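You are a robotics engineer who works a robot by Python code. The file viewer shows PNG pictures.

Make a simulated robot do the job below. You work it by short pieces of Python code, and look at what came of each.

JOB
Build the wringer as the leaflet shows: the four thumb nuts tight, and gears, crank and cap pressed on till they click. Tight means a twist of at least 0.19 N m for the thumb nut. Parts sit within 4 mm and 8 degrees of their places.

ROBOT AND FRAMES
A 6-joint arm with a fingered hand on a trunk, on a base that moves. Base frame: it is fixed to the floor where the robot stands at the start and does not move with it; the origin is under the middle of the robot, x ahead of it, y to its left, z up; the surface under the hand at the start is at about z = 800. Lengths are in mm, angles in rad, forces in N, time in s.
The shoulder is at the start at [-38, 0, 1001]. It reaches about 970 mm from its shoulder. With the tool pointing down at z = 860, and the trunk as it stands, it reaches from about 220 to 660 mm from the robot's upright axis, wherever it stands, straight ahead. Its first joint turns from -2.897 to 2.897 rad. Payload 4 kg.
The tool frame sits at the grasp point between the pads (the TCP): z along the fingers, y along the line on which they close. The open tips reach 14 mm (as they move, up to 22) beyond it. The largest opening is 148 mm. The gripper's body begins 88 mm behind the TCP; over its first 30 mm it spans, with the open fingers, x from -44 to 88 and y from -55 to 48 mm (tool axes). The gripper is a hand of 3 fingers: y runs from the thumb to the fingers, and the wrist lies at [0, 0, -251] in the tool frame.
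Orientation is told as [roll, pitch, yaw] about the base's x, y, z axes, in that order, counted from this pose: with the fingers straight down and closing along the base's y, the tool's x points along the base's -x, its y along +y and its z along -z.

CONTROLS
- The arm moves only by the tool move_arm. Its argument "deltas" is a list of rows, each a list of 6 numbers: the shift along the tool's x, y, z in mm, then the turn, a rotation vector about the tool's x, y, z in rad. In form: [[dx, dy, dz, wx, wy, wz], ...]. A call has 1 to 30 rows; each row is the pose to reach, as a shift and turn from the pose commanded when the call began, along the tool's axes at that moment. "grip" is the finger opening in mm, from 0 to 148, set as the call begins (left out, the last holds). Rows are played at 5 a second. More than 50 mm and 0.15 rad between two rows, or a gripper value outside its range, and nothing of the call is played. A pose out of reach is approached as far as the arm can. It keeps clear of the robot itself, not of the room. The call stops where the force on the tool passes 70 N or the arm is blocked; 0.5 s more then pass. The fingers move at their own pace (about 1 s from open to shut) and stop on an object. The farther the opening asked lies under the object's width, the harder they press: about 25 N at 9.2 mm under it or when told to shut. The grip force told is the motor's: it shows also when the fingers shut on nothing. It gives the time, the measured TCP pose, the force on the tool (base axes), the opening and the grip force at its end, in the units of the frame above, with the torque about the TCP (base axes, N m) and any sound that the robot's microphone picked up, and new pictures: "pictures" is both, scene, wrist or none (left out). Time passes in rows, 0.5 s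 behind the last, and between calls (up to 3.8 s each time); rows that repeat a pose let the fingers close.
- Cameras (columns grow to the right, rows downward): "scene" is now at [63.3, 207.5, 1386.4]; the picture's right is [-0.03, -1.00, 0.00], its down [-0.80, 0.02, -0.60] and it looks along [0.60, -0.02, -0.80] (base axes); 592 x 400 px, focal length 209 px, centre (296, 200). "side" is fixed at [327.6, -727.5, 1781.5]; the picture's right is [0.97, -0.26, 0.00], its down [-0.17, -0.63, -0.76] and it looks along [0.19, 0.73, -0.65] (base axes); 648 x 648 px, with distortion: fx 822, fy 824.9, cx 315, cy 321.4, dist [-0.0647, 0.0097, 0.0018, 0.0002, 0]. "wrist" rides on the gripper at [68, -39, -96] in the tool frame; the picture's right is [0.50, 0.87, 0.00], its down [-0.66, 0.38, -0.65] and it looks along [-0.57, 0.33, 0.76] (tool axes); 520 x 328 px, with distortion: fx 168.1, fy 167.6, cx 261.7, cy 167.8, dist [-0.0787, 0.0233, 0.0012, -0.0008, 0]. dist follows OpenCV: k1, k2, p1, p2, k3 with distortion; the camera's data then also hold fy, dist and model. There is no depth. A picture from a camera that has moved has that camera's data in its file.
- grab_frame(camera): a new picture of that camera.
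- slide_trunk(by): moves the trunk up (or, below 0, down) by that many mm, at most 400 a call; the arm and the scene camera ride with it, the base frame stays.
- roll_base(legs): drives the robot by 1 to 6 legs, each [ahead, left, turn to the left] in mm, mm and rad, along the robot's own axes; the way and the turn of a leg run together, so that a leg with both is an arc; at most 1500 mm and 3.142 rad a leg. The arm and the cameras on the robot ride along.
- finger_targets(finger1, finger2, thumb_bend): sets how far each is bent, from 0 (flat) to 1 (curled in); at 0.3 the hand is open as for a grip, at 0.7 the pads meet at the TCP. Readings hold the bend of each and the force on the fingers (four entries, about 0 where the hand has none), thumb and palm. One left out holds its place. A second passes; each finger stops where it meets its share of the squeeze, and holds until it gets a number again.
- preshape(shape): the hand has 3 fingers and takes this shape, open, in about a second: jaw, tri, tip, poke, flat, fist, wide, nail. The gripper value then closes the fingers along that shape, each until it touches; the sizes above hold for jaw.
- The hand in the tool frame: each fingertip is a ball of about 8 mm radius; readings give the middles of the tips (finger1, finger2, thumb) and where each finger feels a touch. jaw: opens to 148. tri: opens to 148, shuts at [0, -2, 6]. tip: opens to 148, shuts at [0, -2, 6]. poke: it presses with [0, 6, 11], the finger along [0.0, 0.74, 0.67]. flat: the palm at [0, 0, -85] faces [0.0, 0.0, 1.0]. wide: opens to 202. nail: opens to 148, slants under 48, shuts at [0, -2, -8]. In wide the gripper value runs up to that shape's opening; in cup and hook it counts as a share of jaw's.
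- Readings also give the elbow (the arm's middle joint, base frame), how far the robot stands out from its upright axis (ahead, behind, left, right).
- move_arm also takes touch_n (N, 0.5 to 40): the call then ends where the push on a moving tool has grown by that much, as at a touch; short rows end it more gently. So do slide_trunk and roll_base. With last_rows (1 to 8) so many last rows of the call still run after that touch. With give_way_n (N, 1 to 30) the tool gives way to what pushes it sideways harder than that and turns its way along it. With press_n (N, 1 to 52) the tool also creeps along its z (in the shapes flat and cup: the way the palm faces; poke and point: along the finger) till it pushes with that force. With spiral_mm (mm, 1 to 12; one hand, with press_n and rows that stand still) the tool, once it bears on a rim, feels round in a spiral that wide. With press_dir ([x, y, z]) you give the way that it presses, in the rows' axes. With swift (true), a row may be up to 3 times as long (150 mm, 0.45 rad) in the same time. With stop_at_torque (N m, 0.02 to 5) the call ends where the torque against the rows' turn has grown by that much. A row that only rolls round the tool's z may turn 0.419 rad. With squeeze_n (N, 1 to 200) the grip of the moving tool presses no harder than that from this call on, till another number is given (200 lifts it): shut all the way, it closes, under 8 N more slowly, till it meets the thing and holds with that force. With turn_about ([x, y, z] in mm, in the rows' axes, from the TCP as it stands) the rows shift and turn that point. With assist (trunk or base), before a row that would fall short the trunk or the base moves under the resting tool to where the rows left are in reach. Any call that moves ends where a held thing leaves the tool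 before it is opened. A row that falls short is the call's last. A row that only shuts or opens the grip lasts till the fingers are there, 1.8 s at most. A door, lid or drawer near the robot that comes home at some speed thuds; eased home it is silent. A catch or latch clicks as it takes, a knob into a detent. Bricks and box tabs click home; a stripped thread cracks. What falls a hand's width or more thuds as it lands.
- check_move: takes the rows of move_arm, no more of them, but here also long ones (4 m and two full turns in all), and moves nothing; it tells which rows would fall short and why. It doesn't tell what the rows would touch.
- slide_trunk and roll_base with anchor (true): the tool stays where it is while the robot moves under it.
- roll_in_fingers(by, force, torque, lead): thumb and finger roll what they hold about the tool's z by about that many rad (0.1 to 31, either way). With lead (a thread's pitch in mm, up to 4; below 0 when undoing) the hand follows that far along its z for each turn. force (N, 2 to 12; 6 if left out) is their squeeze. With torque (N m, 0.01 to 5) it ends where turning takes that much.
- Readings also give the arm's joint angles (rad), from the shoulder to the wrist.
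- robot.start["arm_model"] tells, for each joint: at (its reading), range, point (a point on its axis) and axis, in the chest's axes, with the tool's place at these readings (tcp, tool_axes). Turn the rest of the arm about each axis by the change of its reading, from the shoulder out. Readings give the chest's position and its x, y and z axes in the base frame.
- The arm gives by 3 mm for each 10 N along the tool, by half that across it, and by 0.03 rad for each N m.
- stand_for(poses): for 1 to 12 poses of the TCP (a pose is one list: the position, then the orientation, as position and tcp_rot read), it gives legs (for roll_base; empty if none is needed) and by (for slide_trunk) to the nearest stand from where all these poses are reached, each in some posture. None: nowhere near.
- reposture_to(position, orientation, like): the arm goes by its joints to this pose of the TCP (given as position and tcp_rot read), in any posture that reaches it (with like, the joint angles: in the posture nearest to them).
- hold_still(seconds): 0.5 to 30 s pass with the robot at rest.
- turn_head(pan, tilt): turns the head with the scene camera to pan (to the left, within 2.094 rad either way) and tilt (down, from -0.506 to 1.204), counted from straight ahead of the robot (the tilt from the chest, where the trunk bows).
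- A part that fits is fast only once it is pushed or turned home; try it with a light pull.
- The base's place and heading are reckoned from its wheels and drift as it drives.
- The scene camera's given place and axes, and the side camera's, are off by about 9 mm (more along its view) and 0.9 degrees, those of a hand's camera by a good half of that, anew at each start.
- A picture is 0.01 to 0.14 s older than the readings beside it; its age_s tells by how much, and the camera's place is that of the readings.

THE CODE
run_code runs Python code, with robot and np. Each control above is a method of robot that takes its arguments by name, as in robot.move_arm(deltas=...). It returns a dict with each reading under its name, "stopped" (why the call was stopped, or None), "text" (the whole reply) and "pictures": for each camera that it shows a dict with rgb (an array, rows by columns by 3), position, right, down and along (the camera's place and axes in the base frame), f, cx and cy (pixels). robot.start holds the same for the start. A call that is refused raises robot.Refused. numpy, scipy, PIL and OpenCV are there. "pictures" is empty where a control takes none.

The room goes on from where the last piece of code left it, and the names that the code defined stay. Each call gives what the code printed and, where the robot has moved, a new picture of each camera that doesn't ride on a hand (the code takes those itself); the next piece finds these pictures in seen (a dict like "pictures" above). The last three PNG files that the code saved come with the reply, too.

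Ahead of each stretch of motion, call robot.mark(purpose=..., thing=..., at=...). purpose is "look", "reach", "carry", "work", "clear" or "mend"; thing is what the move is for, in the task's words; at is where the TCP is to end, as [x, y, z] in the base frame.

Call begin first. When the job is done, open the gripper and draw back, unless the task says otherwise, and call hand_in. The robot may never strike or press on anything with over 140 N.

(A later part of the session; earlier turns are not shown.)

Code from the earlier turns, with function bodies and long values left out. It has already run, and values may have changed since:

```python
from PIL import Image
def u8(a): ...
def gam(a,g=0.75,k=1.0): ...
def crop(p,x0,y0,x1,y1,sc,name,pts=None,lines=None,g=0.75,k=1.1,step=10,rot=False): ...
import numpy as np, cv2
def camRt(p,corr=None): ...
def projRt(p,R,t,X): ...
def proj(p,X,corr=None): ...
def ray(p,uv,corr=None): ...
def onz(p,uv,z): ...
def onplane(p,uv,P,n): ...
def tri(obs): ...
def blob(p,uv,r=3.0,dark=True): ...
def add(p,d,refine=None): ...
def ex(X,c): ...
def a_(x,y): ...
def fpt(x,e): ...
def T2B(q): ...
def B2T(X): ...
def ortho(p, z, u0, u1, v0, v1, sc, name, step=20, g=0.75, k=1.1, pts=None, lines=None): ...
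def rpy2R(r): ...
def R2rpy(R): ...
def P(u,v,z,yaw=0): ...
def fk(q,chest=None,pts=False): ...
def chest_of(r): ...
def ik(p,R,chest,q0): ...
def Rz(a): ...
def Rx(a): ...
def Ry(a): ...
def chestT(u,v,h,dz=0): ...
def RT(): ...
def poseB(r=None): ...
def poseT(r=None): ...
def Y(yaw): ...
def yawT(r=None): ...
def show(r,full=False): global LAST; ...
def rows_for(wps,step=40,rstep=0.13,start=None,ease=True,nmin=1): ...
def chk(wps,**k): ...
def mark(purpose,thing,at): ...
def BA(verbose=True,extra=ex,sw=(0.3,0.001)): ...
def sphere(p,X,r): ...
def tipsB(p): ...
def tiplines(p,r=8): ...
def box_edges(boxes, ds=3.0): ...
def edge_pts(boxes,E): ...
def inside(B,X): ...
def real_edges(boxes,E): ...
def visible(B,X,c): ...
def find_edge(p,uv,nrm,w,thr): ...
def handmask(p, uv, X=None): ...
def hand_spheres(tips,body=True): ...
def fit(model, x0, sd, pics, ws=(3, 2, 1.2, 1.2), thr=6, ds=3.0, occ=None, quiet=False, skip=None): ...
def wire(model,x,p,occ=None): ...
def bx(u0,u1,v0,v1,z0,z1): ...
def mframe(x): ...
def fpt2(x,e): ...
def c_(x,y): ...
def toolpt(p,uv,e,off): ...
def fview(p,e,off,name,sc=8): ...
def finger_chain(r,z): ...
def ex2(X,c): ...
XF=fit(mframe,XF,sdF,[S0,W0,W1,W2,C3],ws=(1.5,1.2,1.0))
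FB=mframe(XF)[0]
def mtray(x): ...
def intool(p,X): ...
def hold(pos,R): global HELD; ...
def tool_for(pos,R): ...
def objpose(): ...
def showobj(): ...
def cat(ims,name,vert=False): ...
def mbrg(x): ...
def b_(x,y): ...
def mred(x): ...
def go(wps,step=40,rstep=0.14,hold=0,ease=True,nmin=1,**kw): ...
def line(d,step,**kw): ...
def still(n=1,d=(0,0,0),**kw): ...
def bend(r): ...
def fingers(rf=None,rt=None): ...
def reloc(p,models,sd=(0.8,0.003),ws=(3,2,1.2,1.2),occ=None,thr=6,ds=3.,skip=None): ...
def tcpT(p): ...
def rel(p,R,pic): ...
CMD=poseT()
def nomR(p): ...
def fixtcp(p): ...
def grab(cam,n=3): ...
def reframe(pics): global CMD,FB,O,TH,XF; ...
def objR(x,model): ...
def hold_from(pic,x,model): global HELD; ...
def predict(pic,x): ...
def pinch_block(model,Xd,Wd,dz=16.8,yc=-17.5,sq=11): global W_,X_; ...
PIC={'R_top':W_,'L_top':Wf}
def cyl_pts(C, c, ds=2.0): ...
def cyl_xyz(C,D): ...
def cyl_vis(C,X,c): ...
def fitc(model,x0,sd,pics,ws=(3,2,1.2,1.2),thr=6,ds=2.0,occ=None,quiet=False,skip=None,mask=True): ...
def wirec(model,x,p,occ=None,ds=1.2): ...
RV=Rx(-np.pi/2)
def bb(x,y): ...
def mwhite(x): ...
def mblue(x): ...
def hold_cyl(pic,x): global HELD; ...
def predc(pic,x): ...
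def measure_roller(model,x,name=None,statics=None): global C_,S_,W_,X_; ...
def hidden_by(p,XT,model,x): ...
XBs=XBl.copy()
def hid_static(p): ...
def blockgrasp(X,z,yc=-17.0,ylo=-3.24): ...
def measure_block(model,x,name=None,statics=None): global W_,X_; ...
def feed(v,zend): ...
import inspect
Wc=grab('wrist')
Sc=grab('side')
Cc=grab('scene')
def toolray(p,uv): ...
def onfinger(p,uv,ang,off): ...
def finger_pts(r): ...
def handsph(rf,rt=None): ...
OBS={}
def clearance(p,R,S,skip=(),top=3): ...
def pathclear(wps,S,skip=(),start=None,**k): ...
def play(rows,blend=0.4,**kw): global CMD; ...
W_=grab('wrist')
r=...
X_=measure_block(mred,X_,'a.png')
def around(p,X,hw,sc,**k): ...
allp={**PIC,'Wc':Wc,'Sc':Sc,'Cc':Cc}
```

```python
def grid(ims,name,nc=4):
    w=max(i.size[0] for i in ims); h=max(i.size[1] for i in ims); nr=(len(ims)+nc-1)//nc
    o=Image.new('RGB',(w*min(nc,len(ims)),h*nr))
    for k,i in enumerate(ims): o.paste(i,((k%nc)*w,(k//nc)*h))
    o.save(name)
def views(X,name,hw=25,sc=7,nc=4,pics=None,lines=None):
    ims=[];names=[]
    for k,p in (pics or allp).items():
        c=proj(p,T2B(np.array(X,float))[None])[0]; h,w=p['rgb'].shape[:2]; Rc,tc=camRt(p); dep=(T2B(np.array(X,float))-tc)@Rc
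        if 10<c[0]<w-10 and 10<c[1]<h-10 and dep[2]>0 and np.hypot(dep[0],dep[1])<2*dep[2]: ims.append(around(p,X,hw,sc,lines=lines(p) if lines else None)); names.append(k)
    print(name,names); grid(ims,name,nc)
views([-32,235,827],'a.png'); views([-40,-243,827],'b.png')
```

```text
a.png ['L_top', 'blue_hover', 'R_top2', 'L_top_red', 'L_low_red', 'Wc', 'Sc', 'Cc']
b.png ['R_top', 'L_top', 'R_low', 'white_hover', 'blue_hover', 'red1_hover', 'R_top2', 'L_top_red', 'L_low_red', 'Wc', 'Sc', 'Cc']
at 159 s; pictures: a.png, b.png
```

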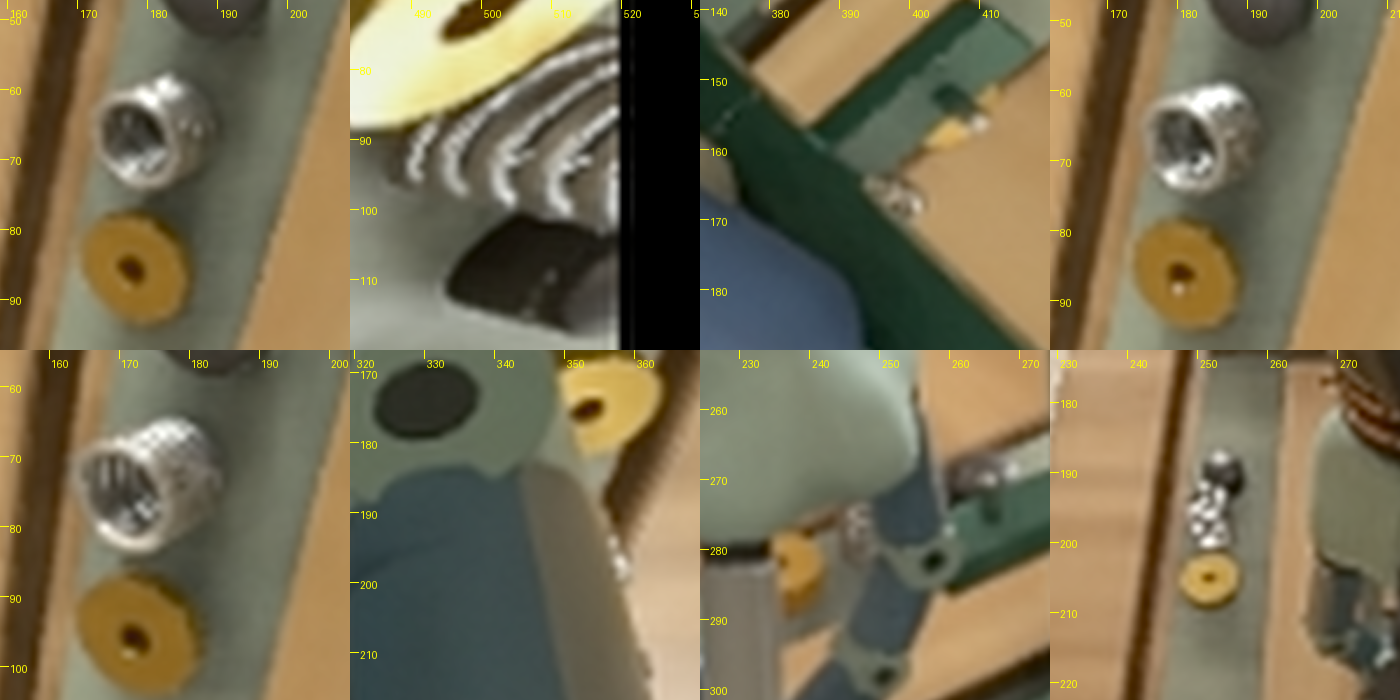

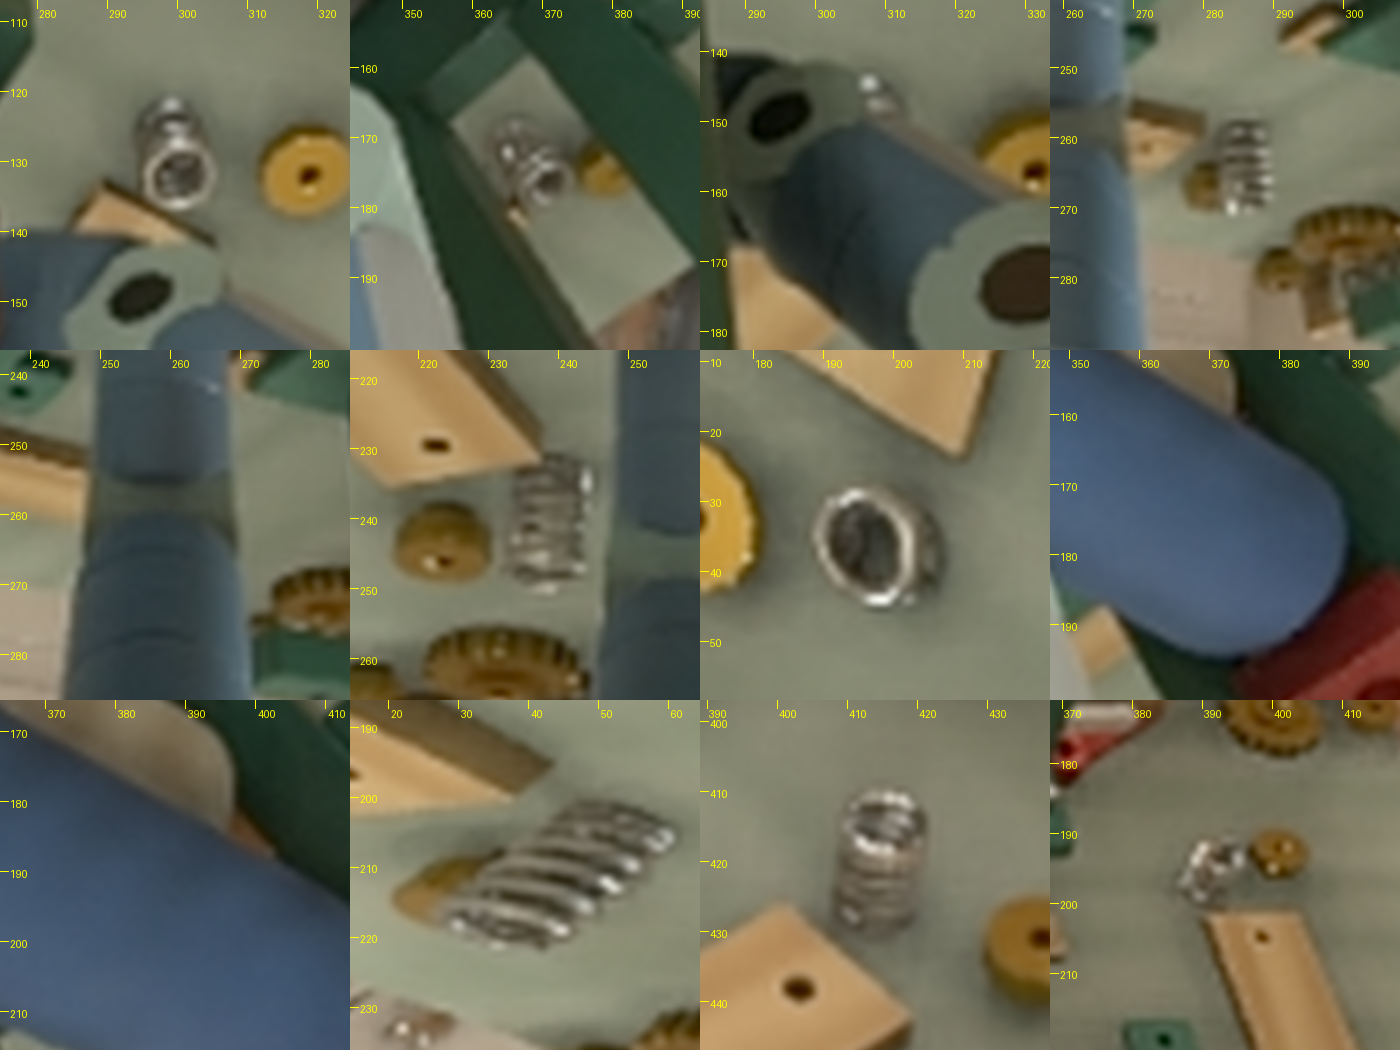

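```python
def triT(obs):
    o=tri([(allp[k],uv) for k,uv in obs]); X=o[0] if isinstance(o,tuple) else o
    print(B2T(X).round(1),[ (proj(allp[k],np.array(X)[None])[0]-uv).round(1).tolist() for k,uv in obs]); return B2T(X)
tR=triT([('R_top',(299.3,131.8)),('R_top2',(194.7,36.3)),('Sc',(415.3,414.5)),('L_top',(370.3,176))])
for k,uv in [('L_top',(177.7,66.5)),('L_top_red',(181.2,67.5)),('L_low_red',(170.5,76))]:
    print(k,B2T(onz(allp[k],uv,tR[2])).round(1))
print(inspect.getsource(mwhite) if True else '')
print(RV if not callable(RV) else 'fn')
```

```text
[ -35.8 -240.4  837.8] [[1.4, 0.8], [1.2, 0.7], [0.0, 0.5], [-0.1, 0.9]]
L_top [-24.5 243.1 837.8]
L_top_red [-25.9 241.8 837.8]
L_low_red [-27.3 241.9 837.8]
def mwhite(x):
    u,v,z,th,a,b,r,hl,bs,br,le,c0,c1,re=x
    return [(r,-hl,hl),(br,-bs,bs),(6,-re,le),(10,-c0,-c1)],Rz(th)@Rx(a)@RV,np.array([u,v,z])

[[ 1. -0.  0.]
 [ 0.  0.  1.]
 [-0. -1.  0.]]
at 159 s; pictures: none, as the robot has not moved
```

```python
def mspring(x):
    u,v,z,th,a,b,r,h,ri=x
    return [(r,0,h),(-ri,0,h)],Rz(th)@Rx(a)@Ry(b),np.array([u,v,z])
XS_R=np.array([-36.5,-240.5,812,0,0,0,9.5,28,7]); XS_L=np.array([-26,241.5,812,0,0,0,9.5,28,7])
pr={k:allp[k] for k in ['R_top','R_top2','Sc','red1_hover','white_hover','Wc','Cc','L_top']}
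XS_R=fitc(mspring,XS_R,[3,3,0,0,0,0,1,4,0],[pr[k] for k in ['R_top2','Sc','red1_hover','Wc']],ws=(2,1.5,1.2),ds=1.5,thr=4)
views(XS_R[:3]+[0,0,14],'b.png',pics=pr,lines=lambda p:wirec(mspring,XS_R,p))
pl={k:allp[k] for k in ['L_top','L_top_red','L_low_red','Cc']}
XS_L[6:]=XS_R[6:]
XS_L=fitc(mspring,XS_L,[3,3,0,0,0,0,0,0,0],[pl[k] for k in ['L_top_red','L_low_red']],ws=(2,1.5,1.2),ds=1.5,thr=4)
views(XS_L[:3]+[0,0,14],'a.png',pics=pl,lines=lambda p:wirec(mspring,XS_L,p))
```

```text
fit [ -36.542 -240.085  812.       0.       0.       0.       9.73    26.938    7.   ] 
  sd [0.091 0.101 0.    0.    0.    0.    0.071 0.114 0.   ] n [122, 127, 123, 124] rms 0.35
b.png ['R_top', 'R_top2', 'Sc', 'red1_hover', 'white_hover', 'Wc', 'Cc', 'L_top']
fit [-26.311 241.712 812.      0.      0.      0.      9.73   26.938   7.   ] 
  sd [0.108 0.111 0.    0.    0.    0.    0.    0.    0.   ] n [123, 121] rms 0.34
a.png ['L_top', 'L_top_red', 'L_low_red', 'Cc']
at 159 s; pictures: b.png, a.png
```

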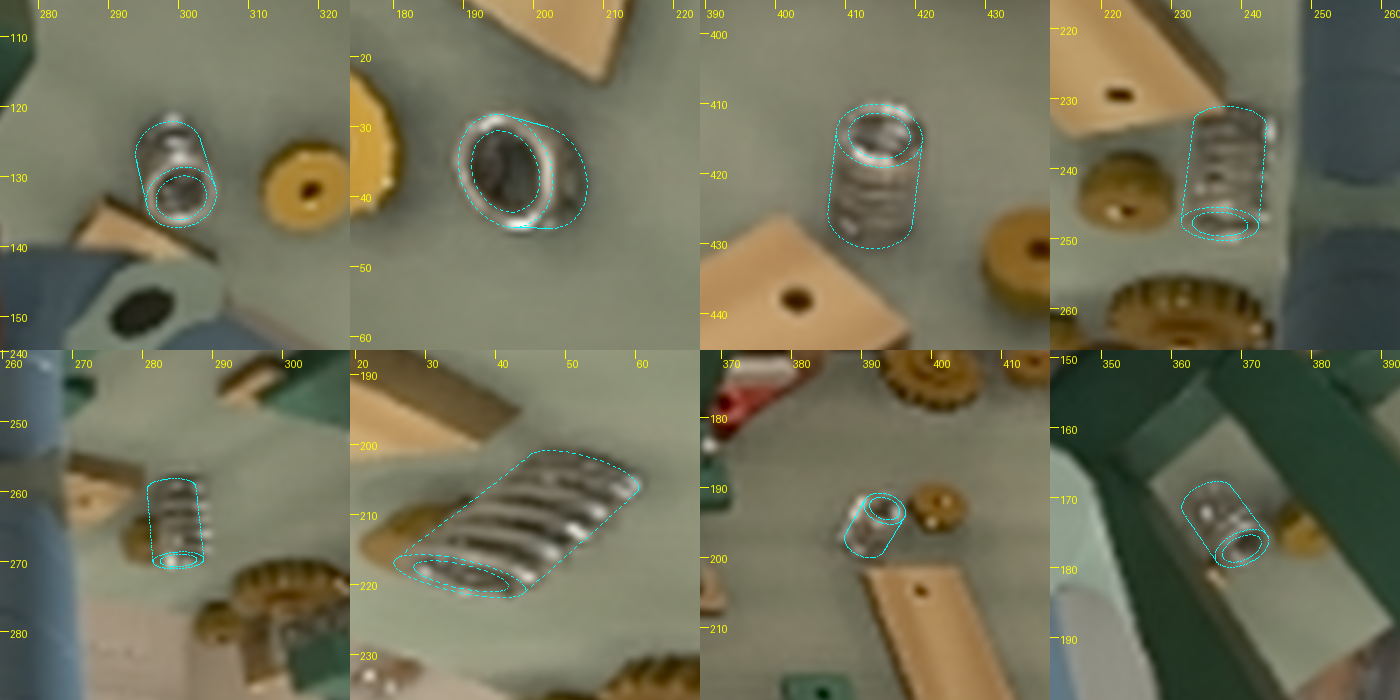

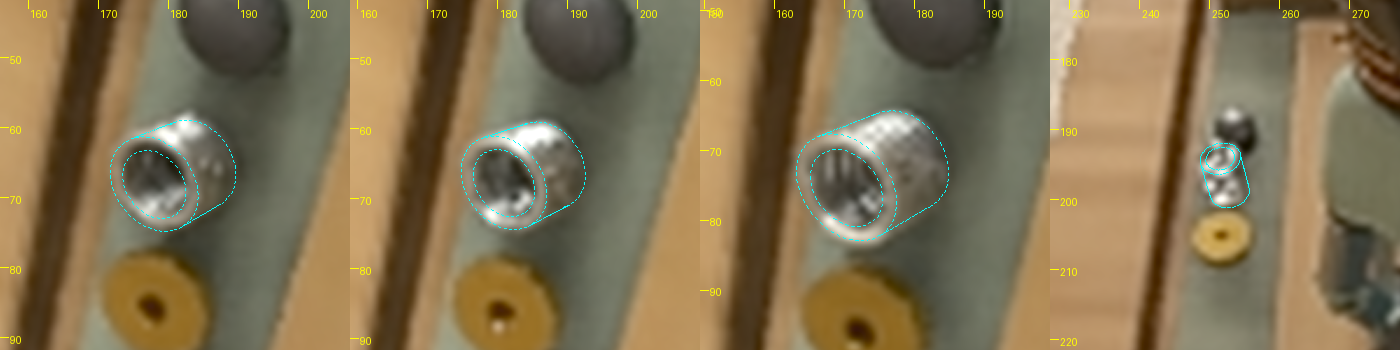

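```python
mark('clear','red block',CMD[0])
r=fingers(17,43)
W_=grab('wrist'); reloc(W_,[mframe(XF)],ws=(4,3,2,1.2),skip=hid_static(W_))
x=X_.copy(); x[:6]=[0,125,964.5,0,0,0]
XRL=fit(mred,x,[1,1,4,.03,.06,.06,0,0,0,0,0],[W_],ws=(3,2,1.2),ds=1,thr=4,occ=FB)
crop(W_,150,70,370,230,7,'a.png',lines=wire(mred,XRL,W_,FB))
PIC['L_low2']=W_; print(XBs.round(1))
```

```text
t 159.7 T [ -1.9 111.  988.3] rpy [-0.026 -0.016  3.109] F [-0.2 -0.6  1. ] M [-0.    0.02  0.  ] open 43.9 gf 0.4 stop None
   tips [[13.6, 9.3, 6.1], [-13.2, 9.6, 7.4], [0.7, -48.6, 8.4]] bend [0.65, 0.65, 0.51] ff [0.1, 0.3, 0.0, 0.0, 0.0, 0.1] q [-0.4   0.45  1.16 -0.05  1.35  2.02]
    mean force [0.25, 0.33, 0.02]
reloc n 967 rms 0.42 dTCP [-1.47 -0.99 -0.53] drot [ 0.     -0.0012 -0.0031]
fit [  0.255 124.503 966.126  -0.005  -0.047  -0.014  15.942  14.156  15.827  20.786  11.008] 
  sd [0.563 0.1   0.641 0.003 0.007 0.015 0.    0.    0.    0.    0.   ] n [188] rms 0.33
[  0.6   0.  947.3   0.    0.    0.   24.9 104.6 114.   19.1 136.9  15.7 141.4 139.7 142.5 156.2]
at 160 s; pictures: scene, side, a.png
```

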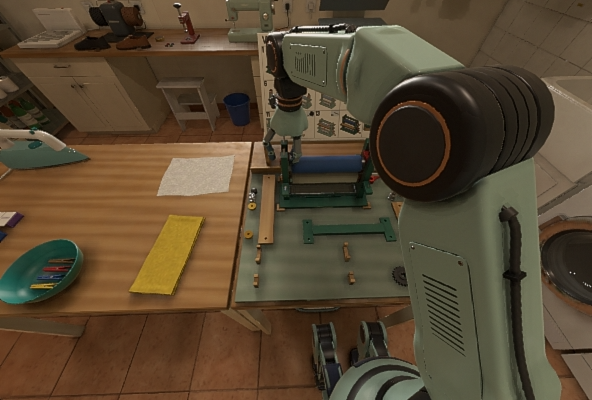

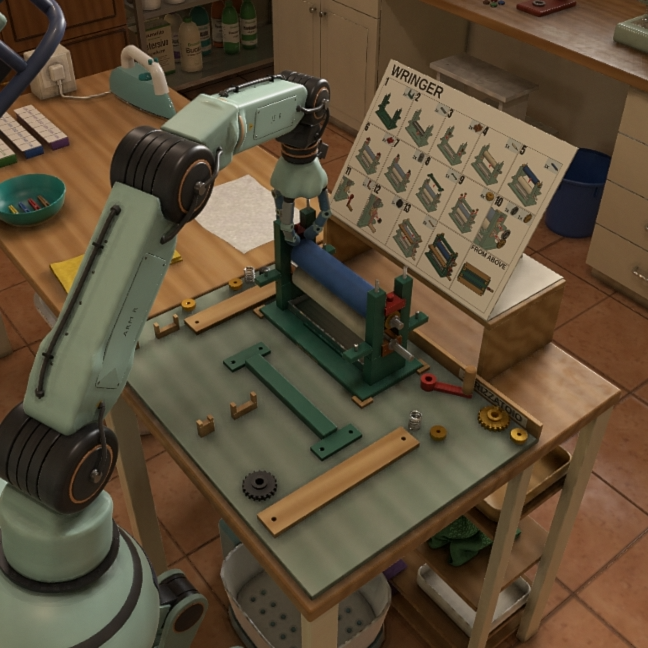

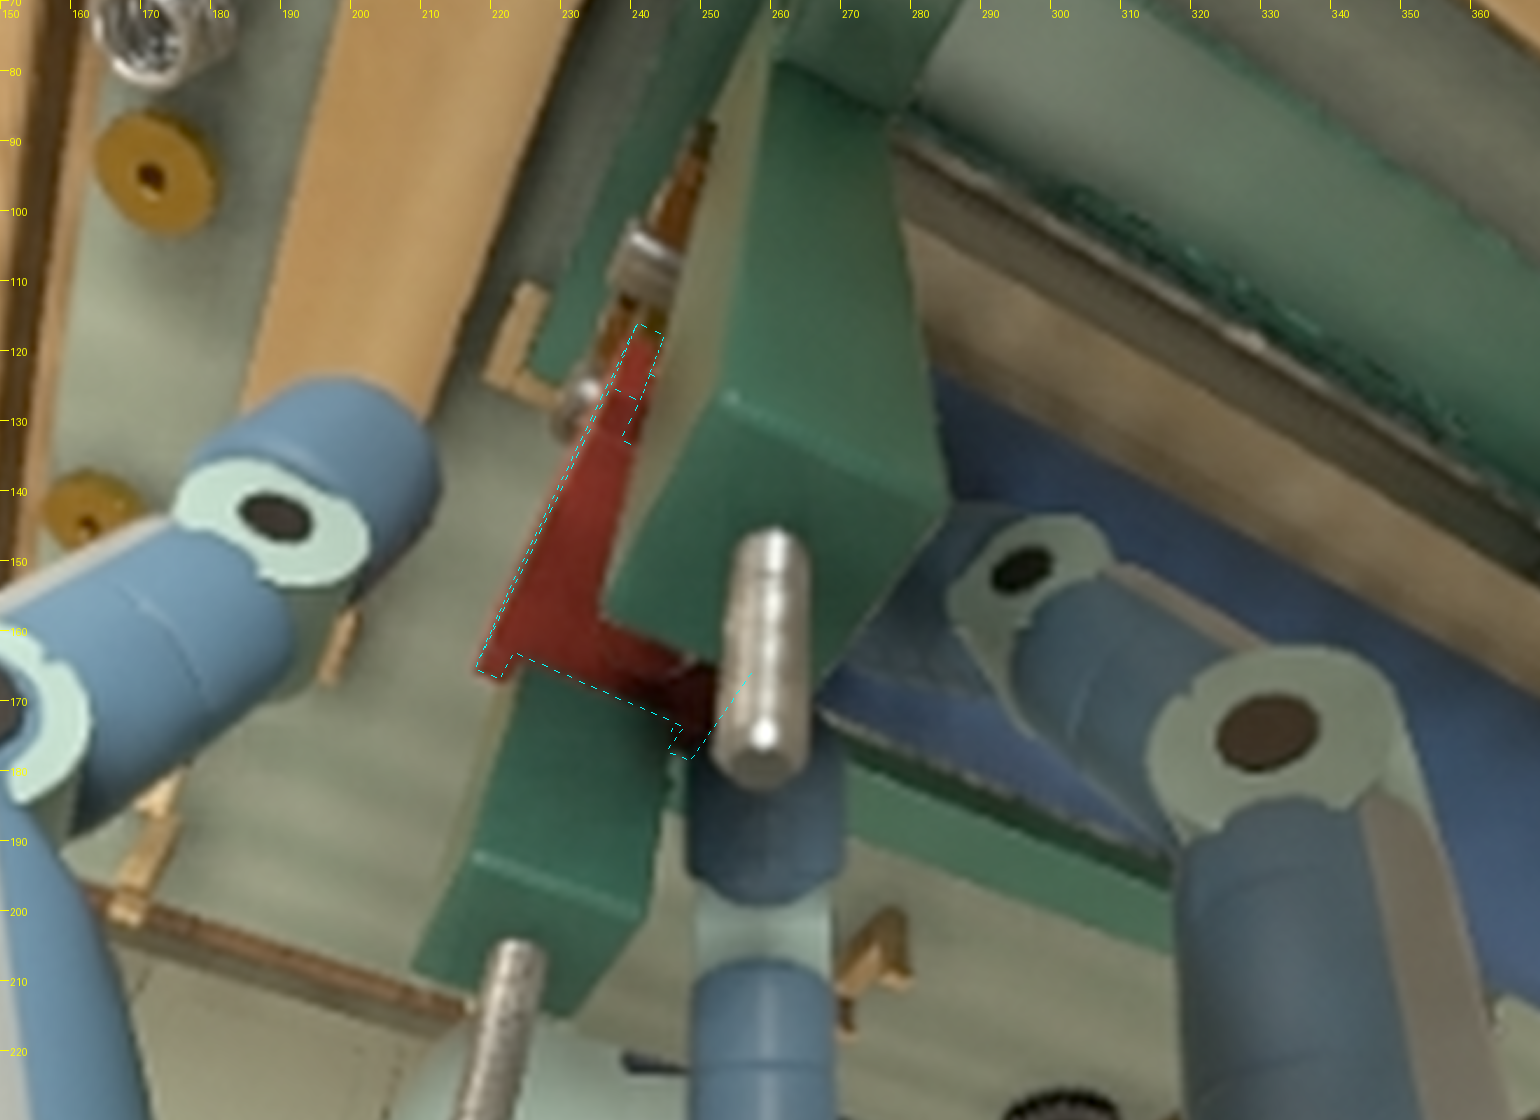

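```python
def cylbox(u,v,r,z1,z0=812): return np.array(bx(u-r*.9,u+r*.9,v-r*.9,v+r*.9,z0,z1))
NUT={'n1':(-166.1,241.9),'n2':(-61.1,240.9),'n3':(-21.3,-278.3),'n4':(76.1,-361.5)}
for k,(u,v) in NUT.items(): OBS[k]=cylbox(u,v,14,824)
OBS['cap']=cylbox(5,238,12,830); OBS['rollers']=np.array(bx(-22,22,-114,114,873,970))
def springgrasp(X,yaw,h=17,yc=-12.8):
    R=Y(yaw); return np.array([X[0],X[1],X[2]+h+6])-R@[0,yc,0],R
pg,Rg=springgrasp(XS_L,-np.pi); print(pg,clearance(pg,Rg,handsph(16.5,48.6),top=5))
p0,R_0=CMD
wps=[(p0+[0,-2,45],R_0),(np.array([-4,125,1072.]),Rg),(np.array([-18,195,1070.]),Rg),(pg+[0,0,150],Rg),(pg+[0,0,45],Rg)]
print(pathclear(wps,handsph(16.5,48.6),step=38))
mark('reach','spring',pg)
r=go(wps,step=38)
Wd=grab('wrist')
XS_L=fitc(mspring,XS_L,[4,4,0,0,0,0,0.3,1,0.5],[Wd],ws=(5,3,2,1.2),ds=1,thr=4); print(intool(Wd,XS_L[:3]))
crop(Wd,130,50,390,230,5,'a.png',lines=wirec(mspring,XS_L,Wd))
```

```text
[-26.31089362 228.91244128 835.        ] [(0.3, 'cap', [17.0, 10.0, 4.0]), (3.2, 'boardL', [14.0, 8.0, 6.0]), (3.6, 'n2', [-14.0, 8.0, 6.0]), (8.5, 'mat', [14.0, 8.0, 6.0]), (44.4, 'frame9', [0.0, 38.0, -97.0])]
(11, [(4.5, 'frame9', [-3.0, 110.0, 1008.0]), (12.5, 'stud-11', [-3.0, 111.0, 1046.0]), (24.2, 'stud-11', [-4.0, 129.0, 1072.0])], (36.4, 'cap', [-26.0, 229.0, 880.0]))
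t 162.3 T [-26.4 229.4 878.1] rpy [-0.004 -0.006  3.141] F [0.8 0.2 0.1] M [ 0.01  0.03 -0.01] open 38.6 gf 0.1 stop None
   tips [[14.8, 8.5, 5.7], [-14.5, 8.0, 6.1], [1.0, -43.5, 6.2]] bend [0.65, 0.65, 0.51] ff [0.1, 0.0, 0.0, 0.0, 0.0, 0.1] q [-0.6   0.65  1.16 -0.11  1.17  2.21]
    joints allow a turn about the tool's z of [0.698, -5.236]
fit [-26.03  242.52  812.      0.      0.      0.      9.158  27.641   7.401] 
  sd [0.228 0.104 0.    0.    0.    0.    0.096 0.434 0.115] n [184] rms 0.36
[  0.682268   -14.44337123  67.23644371]
at 162 s; pictures: scene, side, a.png
```

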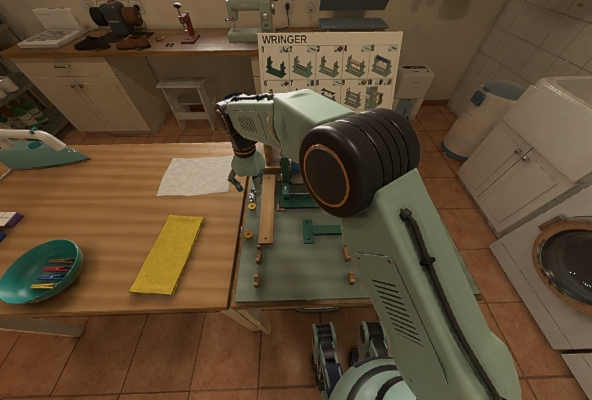

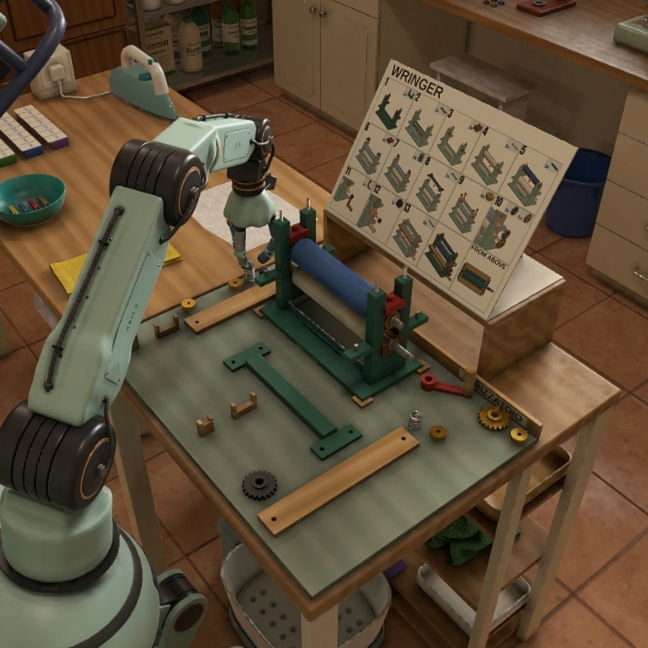

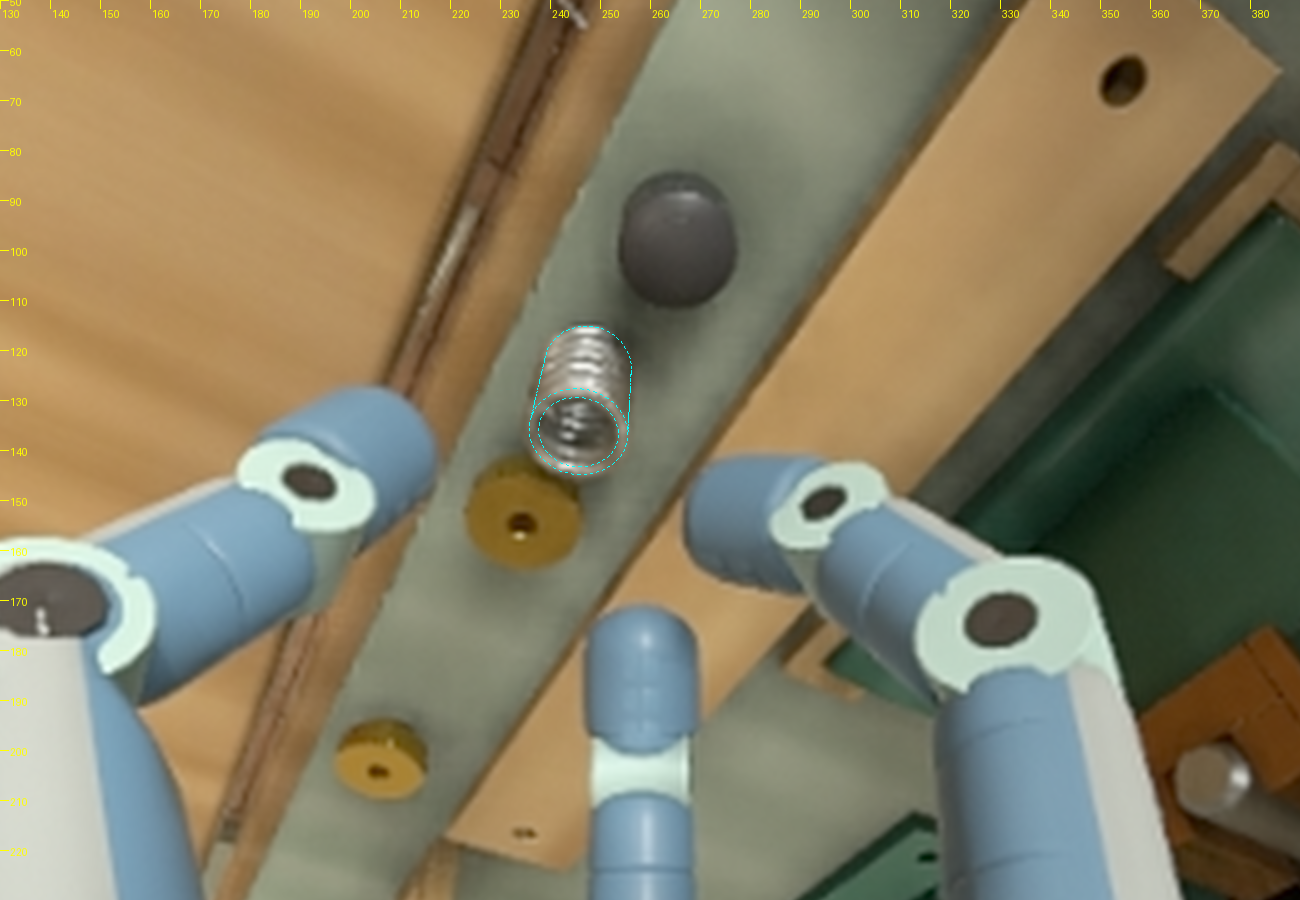

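```python
PIC['springL_hover']=Wd; allp.update(PIC)
def mcyl(x):
    u,v,z,th,a,b,r,h=x[:8]
    return [(r,0,h)],Rz(th)@Rx(a)@Ry(b),np.array([u,v,z])
XCAP=fitc(mcyl,[10,239,812,0,0,0,10,13],[4,4,0,0,0,0,2,5],[Wd,allp['L_top_red'],allp['L_low_red']],ws=(5,3,2,1.2),ds=1,thr=4)
XN2=fitc(mspring,[-61,241,812,0,0,0,14,11,3],[3,3,0,0,0,0,1,3,.5],[Wd,allp['L_top_red'],allp['L_low_red']],ws=(3,2,1.2),ds=1,thr=4)
XS_L=fitc(mspring,[*XS_L[:6],9.6,27,7.2],[4,4,0,0,0,0,0.3,1,0.5],[Wd,allp['L_low_red']],ws=(2,1.2),ds=1,thr=4)
XS_L=fitc(mspring,XS_L,[4,4,0,0,0,0,0,0,0],[Wd],ws=(2,1.2),ds=1,thr=4); print(intool(Wd,XS_L[:3]))
crop(Wd,200,70,300,180,10,'a.png',lines=wirec(mspring,XS_L,Wd)+wirec(mcyl,XCAP,Wd)+wirec(mspring,XN2,Wd))
views(XCAP[:3]+[0,0,6],'b.png',lines=lambda p:wirec(mcyl,XCAP,p))
```

```text
fit [  7.426 240.47  812.      0.      0.      0.     11.04   10.693] 
  sd [0.083 0.065 0.    0.    0.    0.    0.054 0.294] n [121, 124, 123] rms 0.2
fit [-62.549 240.088 812.      0.      0.      0.     13.002  10.785   3.052] 
  sd [0.144 0.077 0.    0.    0.    0.    0.066 0.244 0.147] n [161, 156, 162] rms 0.21
fit [-26.848 242.377 812.      0.      0.      0.      9.691  25.742   7.566] 
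  sd [0.125 0.069 0.    0.    0.    0.    0.068 0.25  0.089] n [187, 185] rms 0.32
fit [-26.865 242.49  812.      0.      0.      0.      9.691  25.742   7.566] 
  sd [0.094 0.08  0.    0.    0.    0.    0.    0.    0.   ] n [184] rms 0.28
[ -0.15222224 -14.41351409  67.23933353]
b.png ['L_top', 'R_top2', 'L_top_red', 'L_low_red', 'Wc', 'Sc', 'Cc', 'L_low2', 'springL_hover']
at 162 s; pictures: a.png, b.png
```

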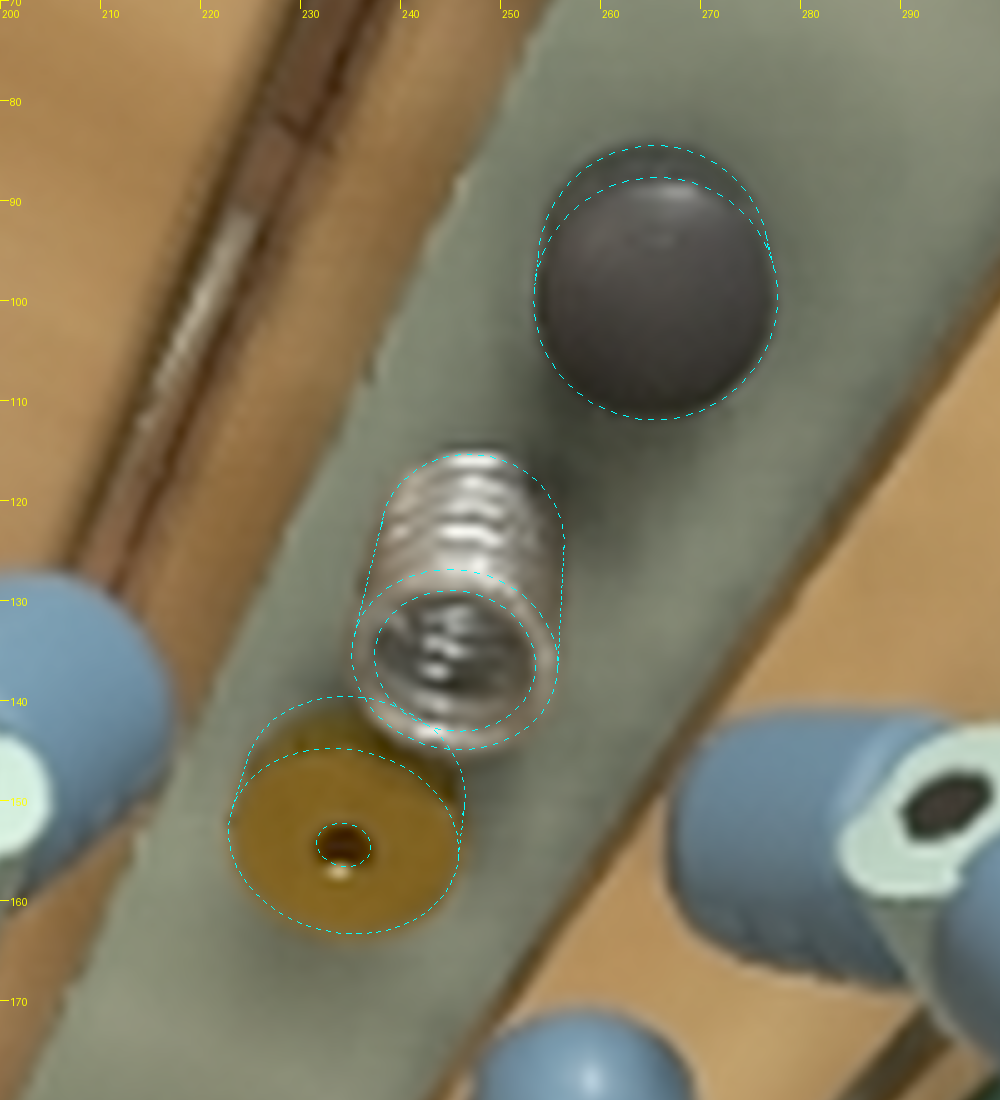

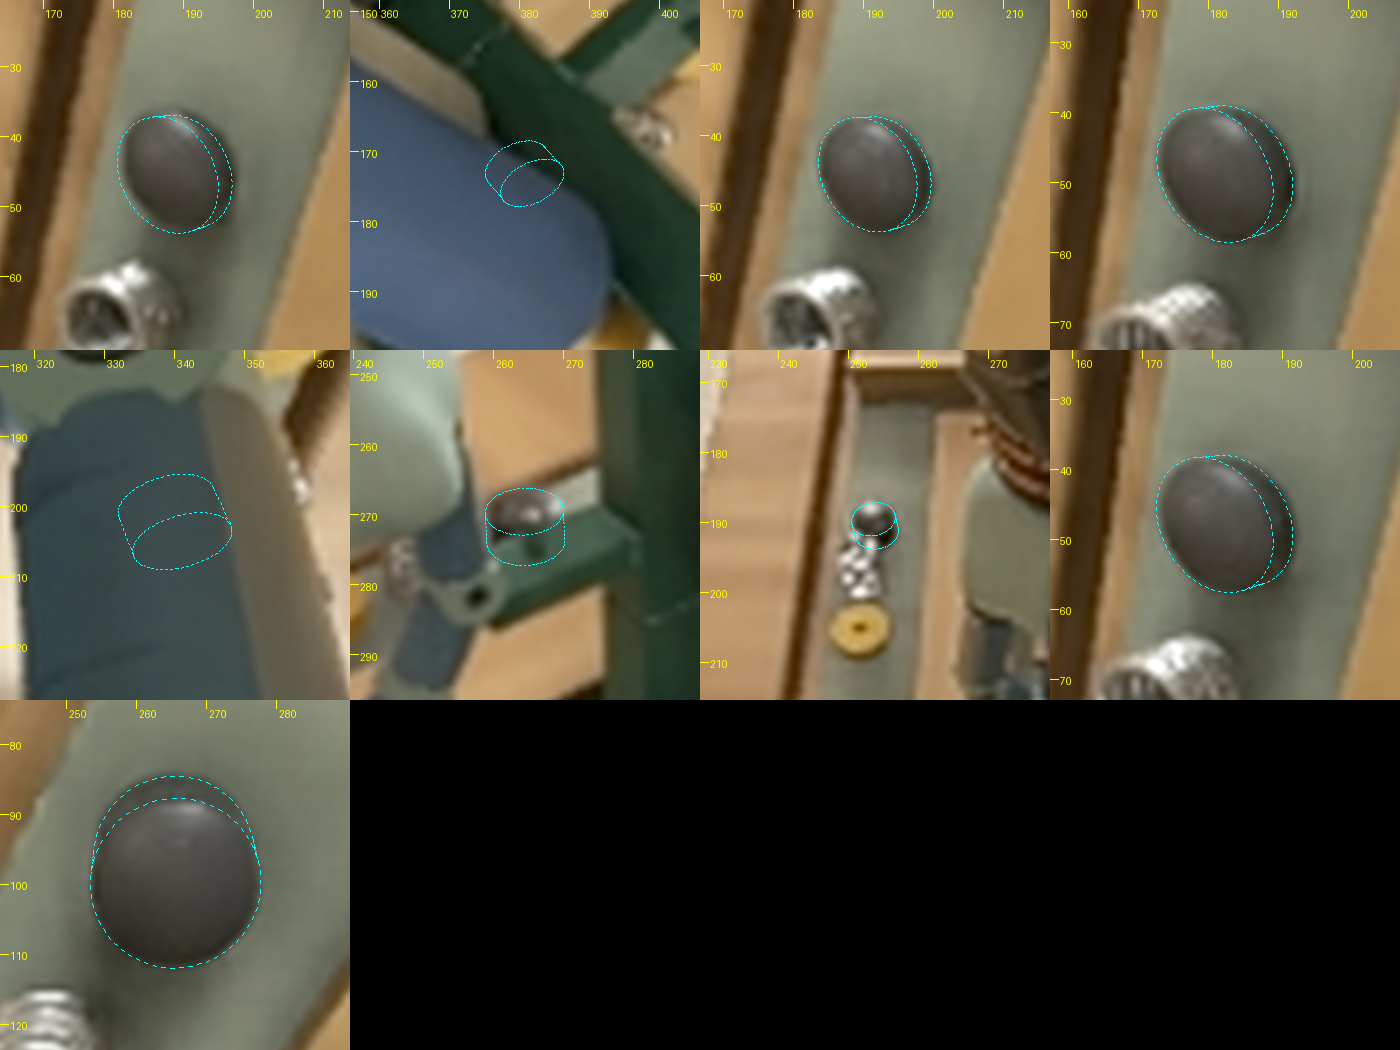

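```python
OBS['cap']=cylbox(7.4,240.5,11,824)
pg,Rg=springgrasp(XS_L,-np.pi,h=16,yc=-12.2)
r=go([rel(pg+[0,0,24],Rg,Wd),rel(pg,Rg,Wd)],step=6,ease=False,touch_n=2.5,squeeze_n=9)
W_=grab('wrist')
X_=fitc(mspring,XS_L,[3,3,1,0,0,0,0,0,0],[W_],ws=(5,3,2,1.2),ds=1,thr=4); print(intool(W_,X_[:3]),intool(W_,X_[:3]+[0,0,16]))
crop(W_,180,100,320,210,8,'a.png',lines=wirec(mspring,X_,W_))
```

```text
t 164.5 T [-24.9 231.  836.5] rpy [0.004 0.003 3.14 ] F [0.2 0.5 0.3] M [-0.01 -0.02  0.02] open 38.6 gf 0.0 stop None
   tips [[14.8, 8.5, 5.7], [-14.5, 8.0, 6.1], [1.0, -43.5, 6.2]] bend [0.65, 0.65, 0.51] ff [0.0, 0.1, 0.1, 0.1, 0.1, 0.1] q [-0.6   0.7   1.2  -0.13  1.08  2.23]
    joints allow a turn about the tool's z of [0.698, -5.236]
fit [-34.832 240.187 803.394   0.      0.      0.      9.691  25.742   7.566] 
  sd [0.433 0.182 0.558 0.    0.    0.    0.    0.    0.   ] n [181] rms 0.43
[-7.34307857 -9.00591972 31.86194263] [-7.27621877 -8.91623939 15.86233366]
at 165 s; pictures: scene, side, a.png
```

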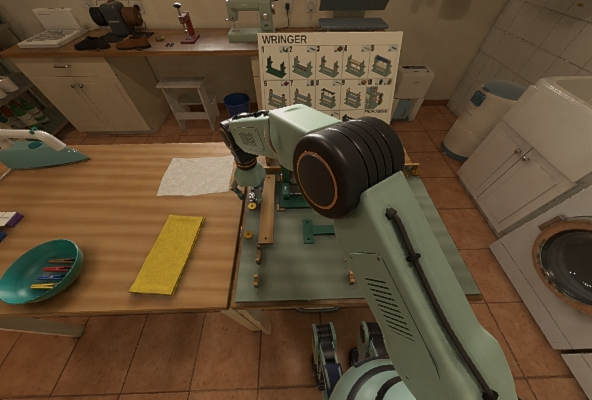

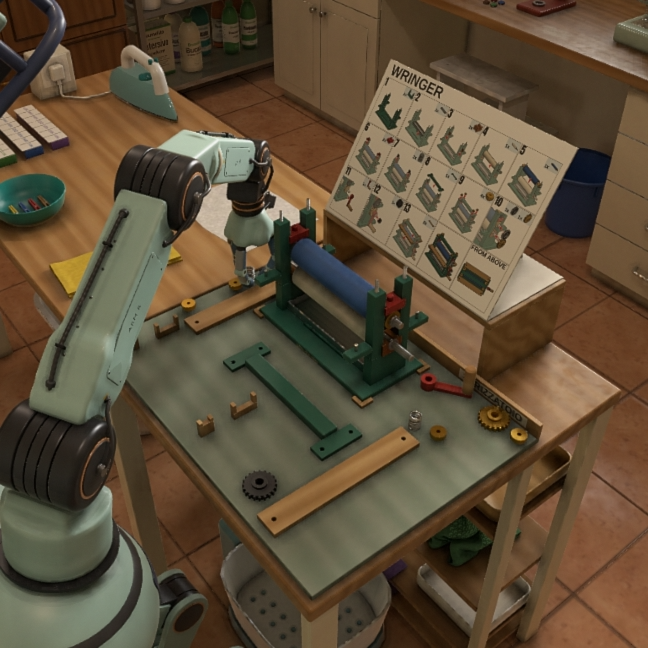

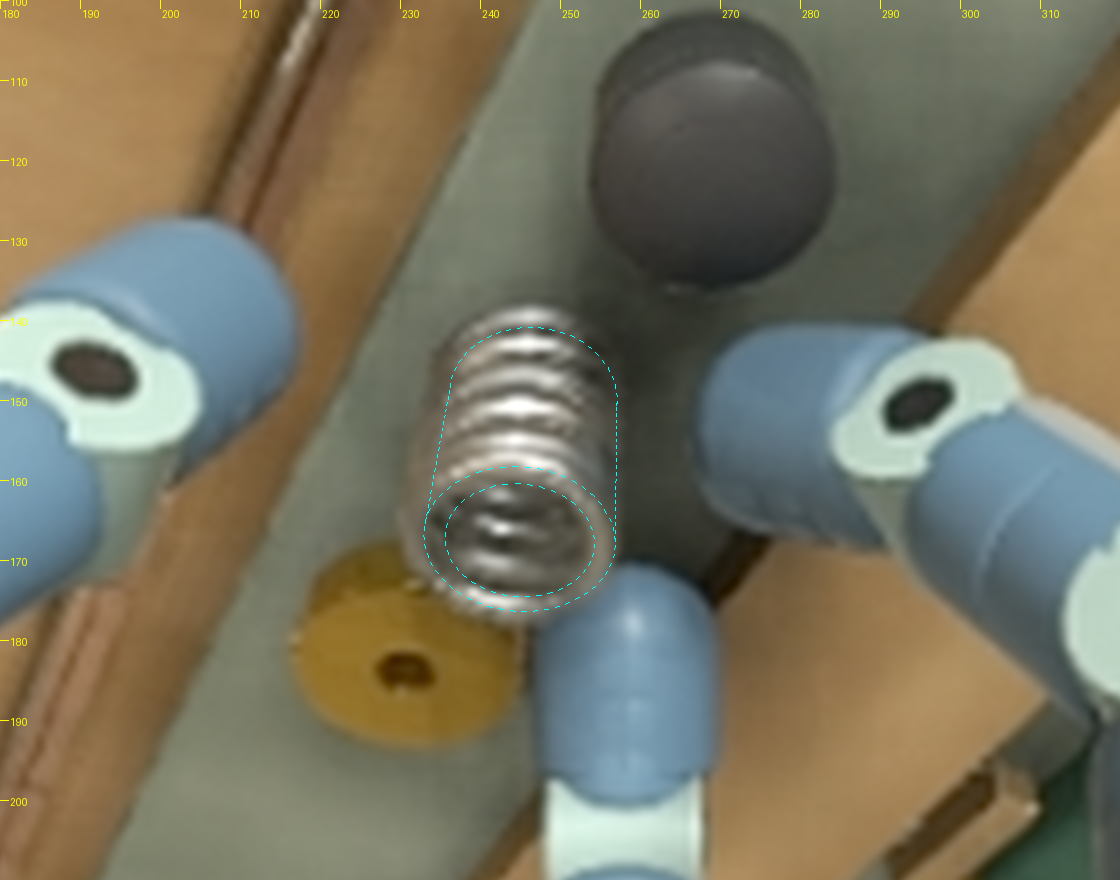

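```python
x=XS_L.copy(); x[6:]=[10,26,7.3]
X_=fitc(mspring,x,[2,2,0,0,0,0,0,0,0],[W_],ws=(2,1.5,1.2),ds=1,thr=3); print(intool(W_,X_[:3]),intool(W_,X_[:3]+[0,0,16]))
xc=fitc(mcyl,XCAP,[3,3,0,0,0,0,0,0],[W_],ws=(3,2,1.2),ds=1,thr=4); xn=fitc(mspring,XN2,[3,3,0,0,0,0,0,0,0],[W_],ws=(3,2,1.2),ds=1,thr=4)
crop(W_,180,100,320,210,8,'a.png',lines=wirec(mspring,X_,W_)+wirec(mcyl,xc,W_)+wirec(mspring,xn,W_))
```

```text
fit [-27.073 242.161 812.      0.      0.      0.     10.     26.      7.3  ] 
  sd [0.088 0.074 0.    0.    0.    0.    0.    0.    0.   ] n [164] rms 0.41
[  0.44995703 -10.94122161  23.27775885] [  0.51681684 -10.85154128   7.27814988]
fit [  6.214 241.955 812.      0.      0.      0.     11.04   10.693] 
  sd [0.074 0.063 0.    0.    0.    0.    0.    0.   ] n [121] rms 0.33
fit [-64.635 240.855 812.      0.      0.      0.     13.002  10.785   3.052] 
  sd [0.121 0.095 0.    0.    0.    0.    0.    0.    0.   ] n [141] rms 0.34
at 165 s; pictures: a.png
```

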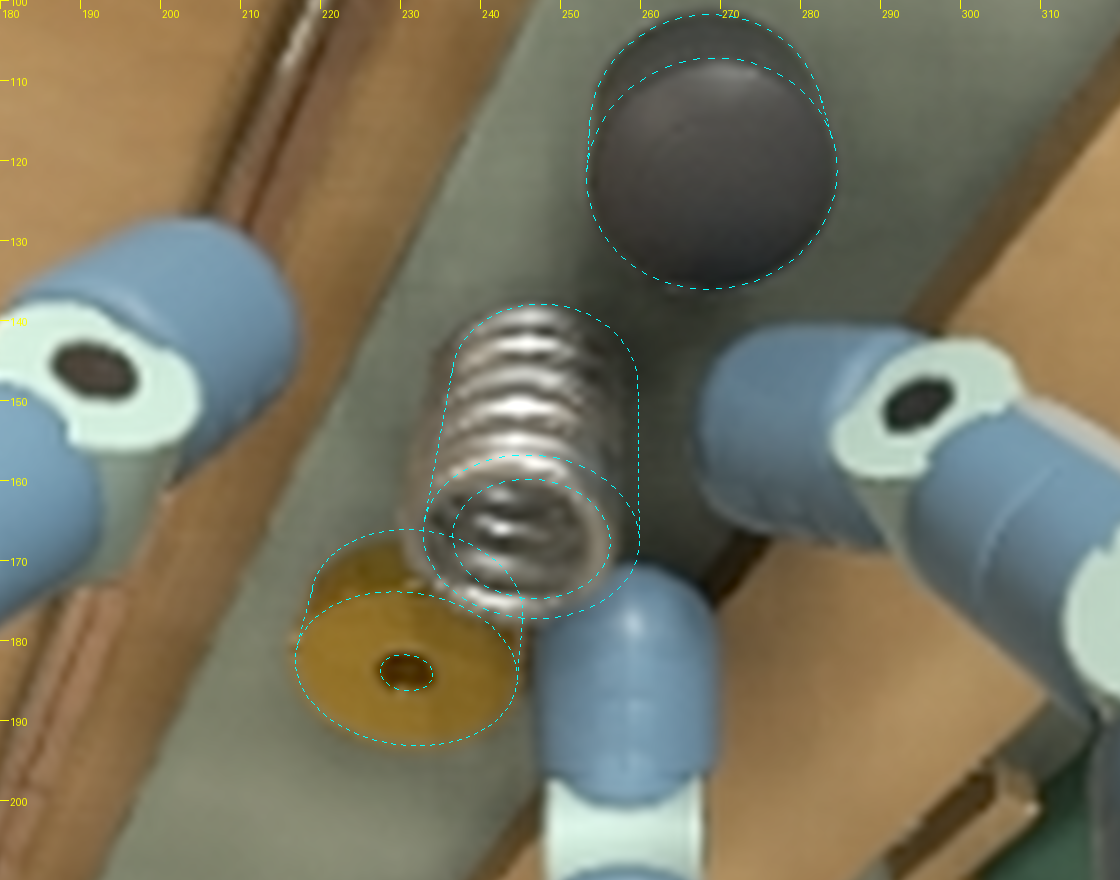

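```python
r=fingers(7,18)
for i in range(2):
    if r['grip_force']>4: break
    r=show(robot.hold_still(seconds=0.5))
W_=grab('wrist')
crop(W_,180,100,320,210,8,'a.png',lines=wirec(mspring,X_,W_))
```

```text
t 165.8 T [-25.  231.2 836.4] rpy [0.004 0.003 3.14 ] F [-0.1  0.5  0. ] M [ 0.    0.01 -0.03] open 17.8 gf 2.6 stop None
   tips [[7.7, 4.8, 7.5], [-8.1, 4.9, 6.8], [0.0, -26.7, 6.8]] bend [0.69, 0.69, 0.62] ff [1.1, 1.3, 0.1, 0.0, 2.4, 0.0] q [-0.6   0.7   1.2  -0.13  1.08  2.23]
    mean force [0.02, 0.06, 0.27]
    touch [[3.6, -1.3, 5.9], [-5.1, -0.8, 5.8], [0.6, -21.1, 7.6]]
t 166.3 T [-25.  231.  836.3] rpy [0.004 0.003 3.14 ] F [ 0.6 -0.3  0.6] M [-0.01 -0.01  0.  ] open 15.8 gf 8.6 stop None
   tips [[6.6, 6.0, 6.3], [-7.1, 6.1, 5.1], [0.1, -23.9, 7.3]] bend [0.69, 0.69, 0.63] ff [4.2, 4.7, 0.1, 0.0, 8.1, 0.0] q [-0.6   0.7   1.2  -0.13  1.08  2.23]
    mean force [0.03, -0.38, 0.2]
    touch [[4.6, 0.8, 5.3], [-5.2, 0.3, 5.8], [-1.5, -18.7, 7.1]]
at 166 s; pictures: scene, side, a.png
```

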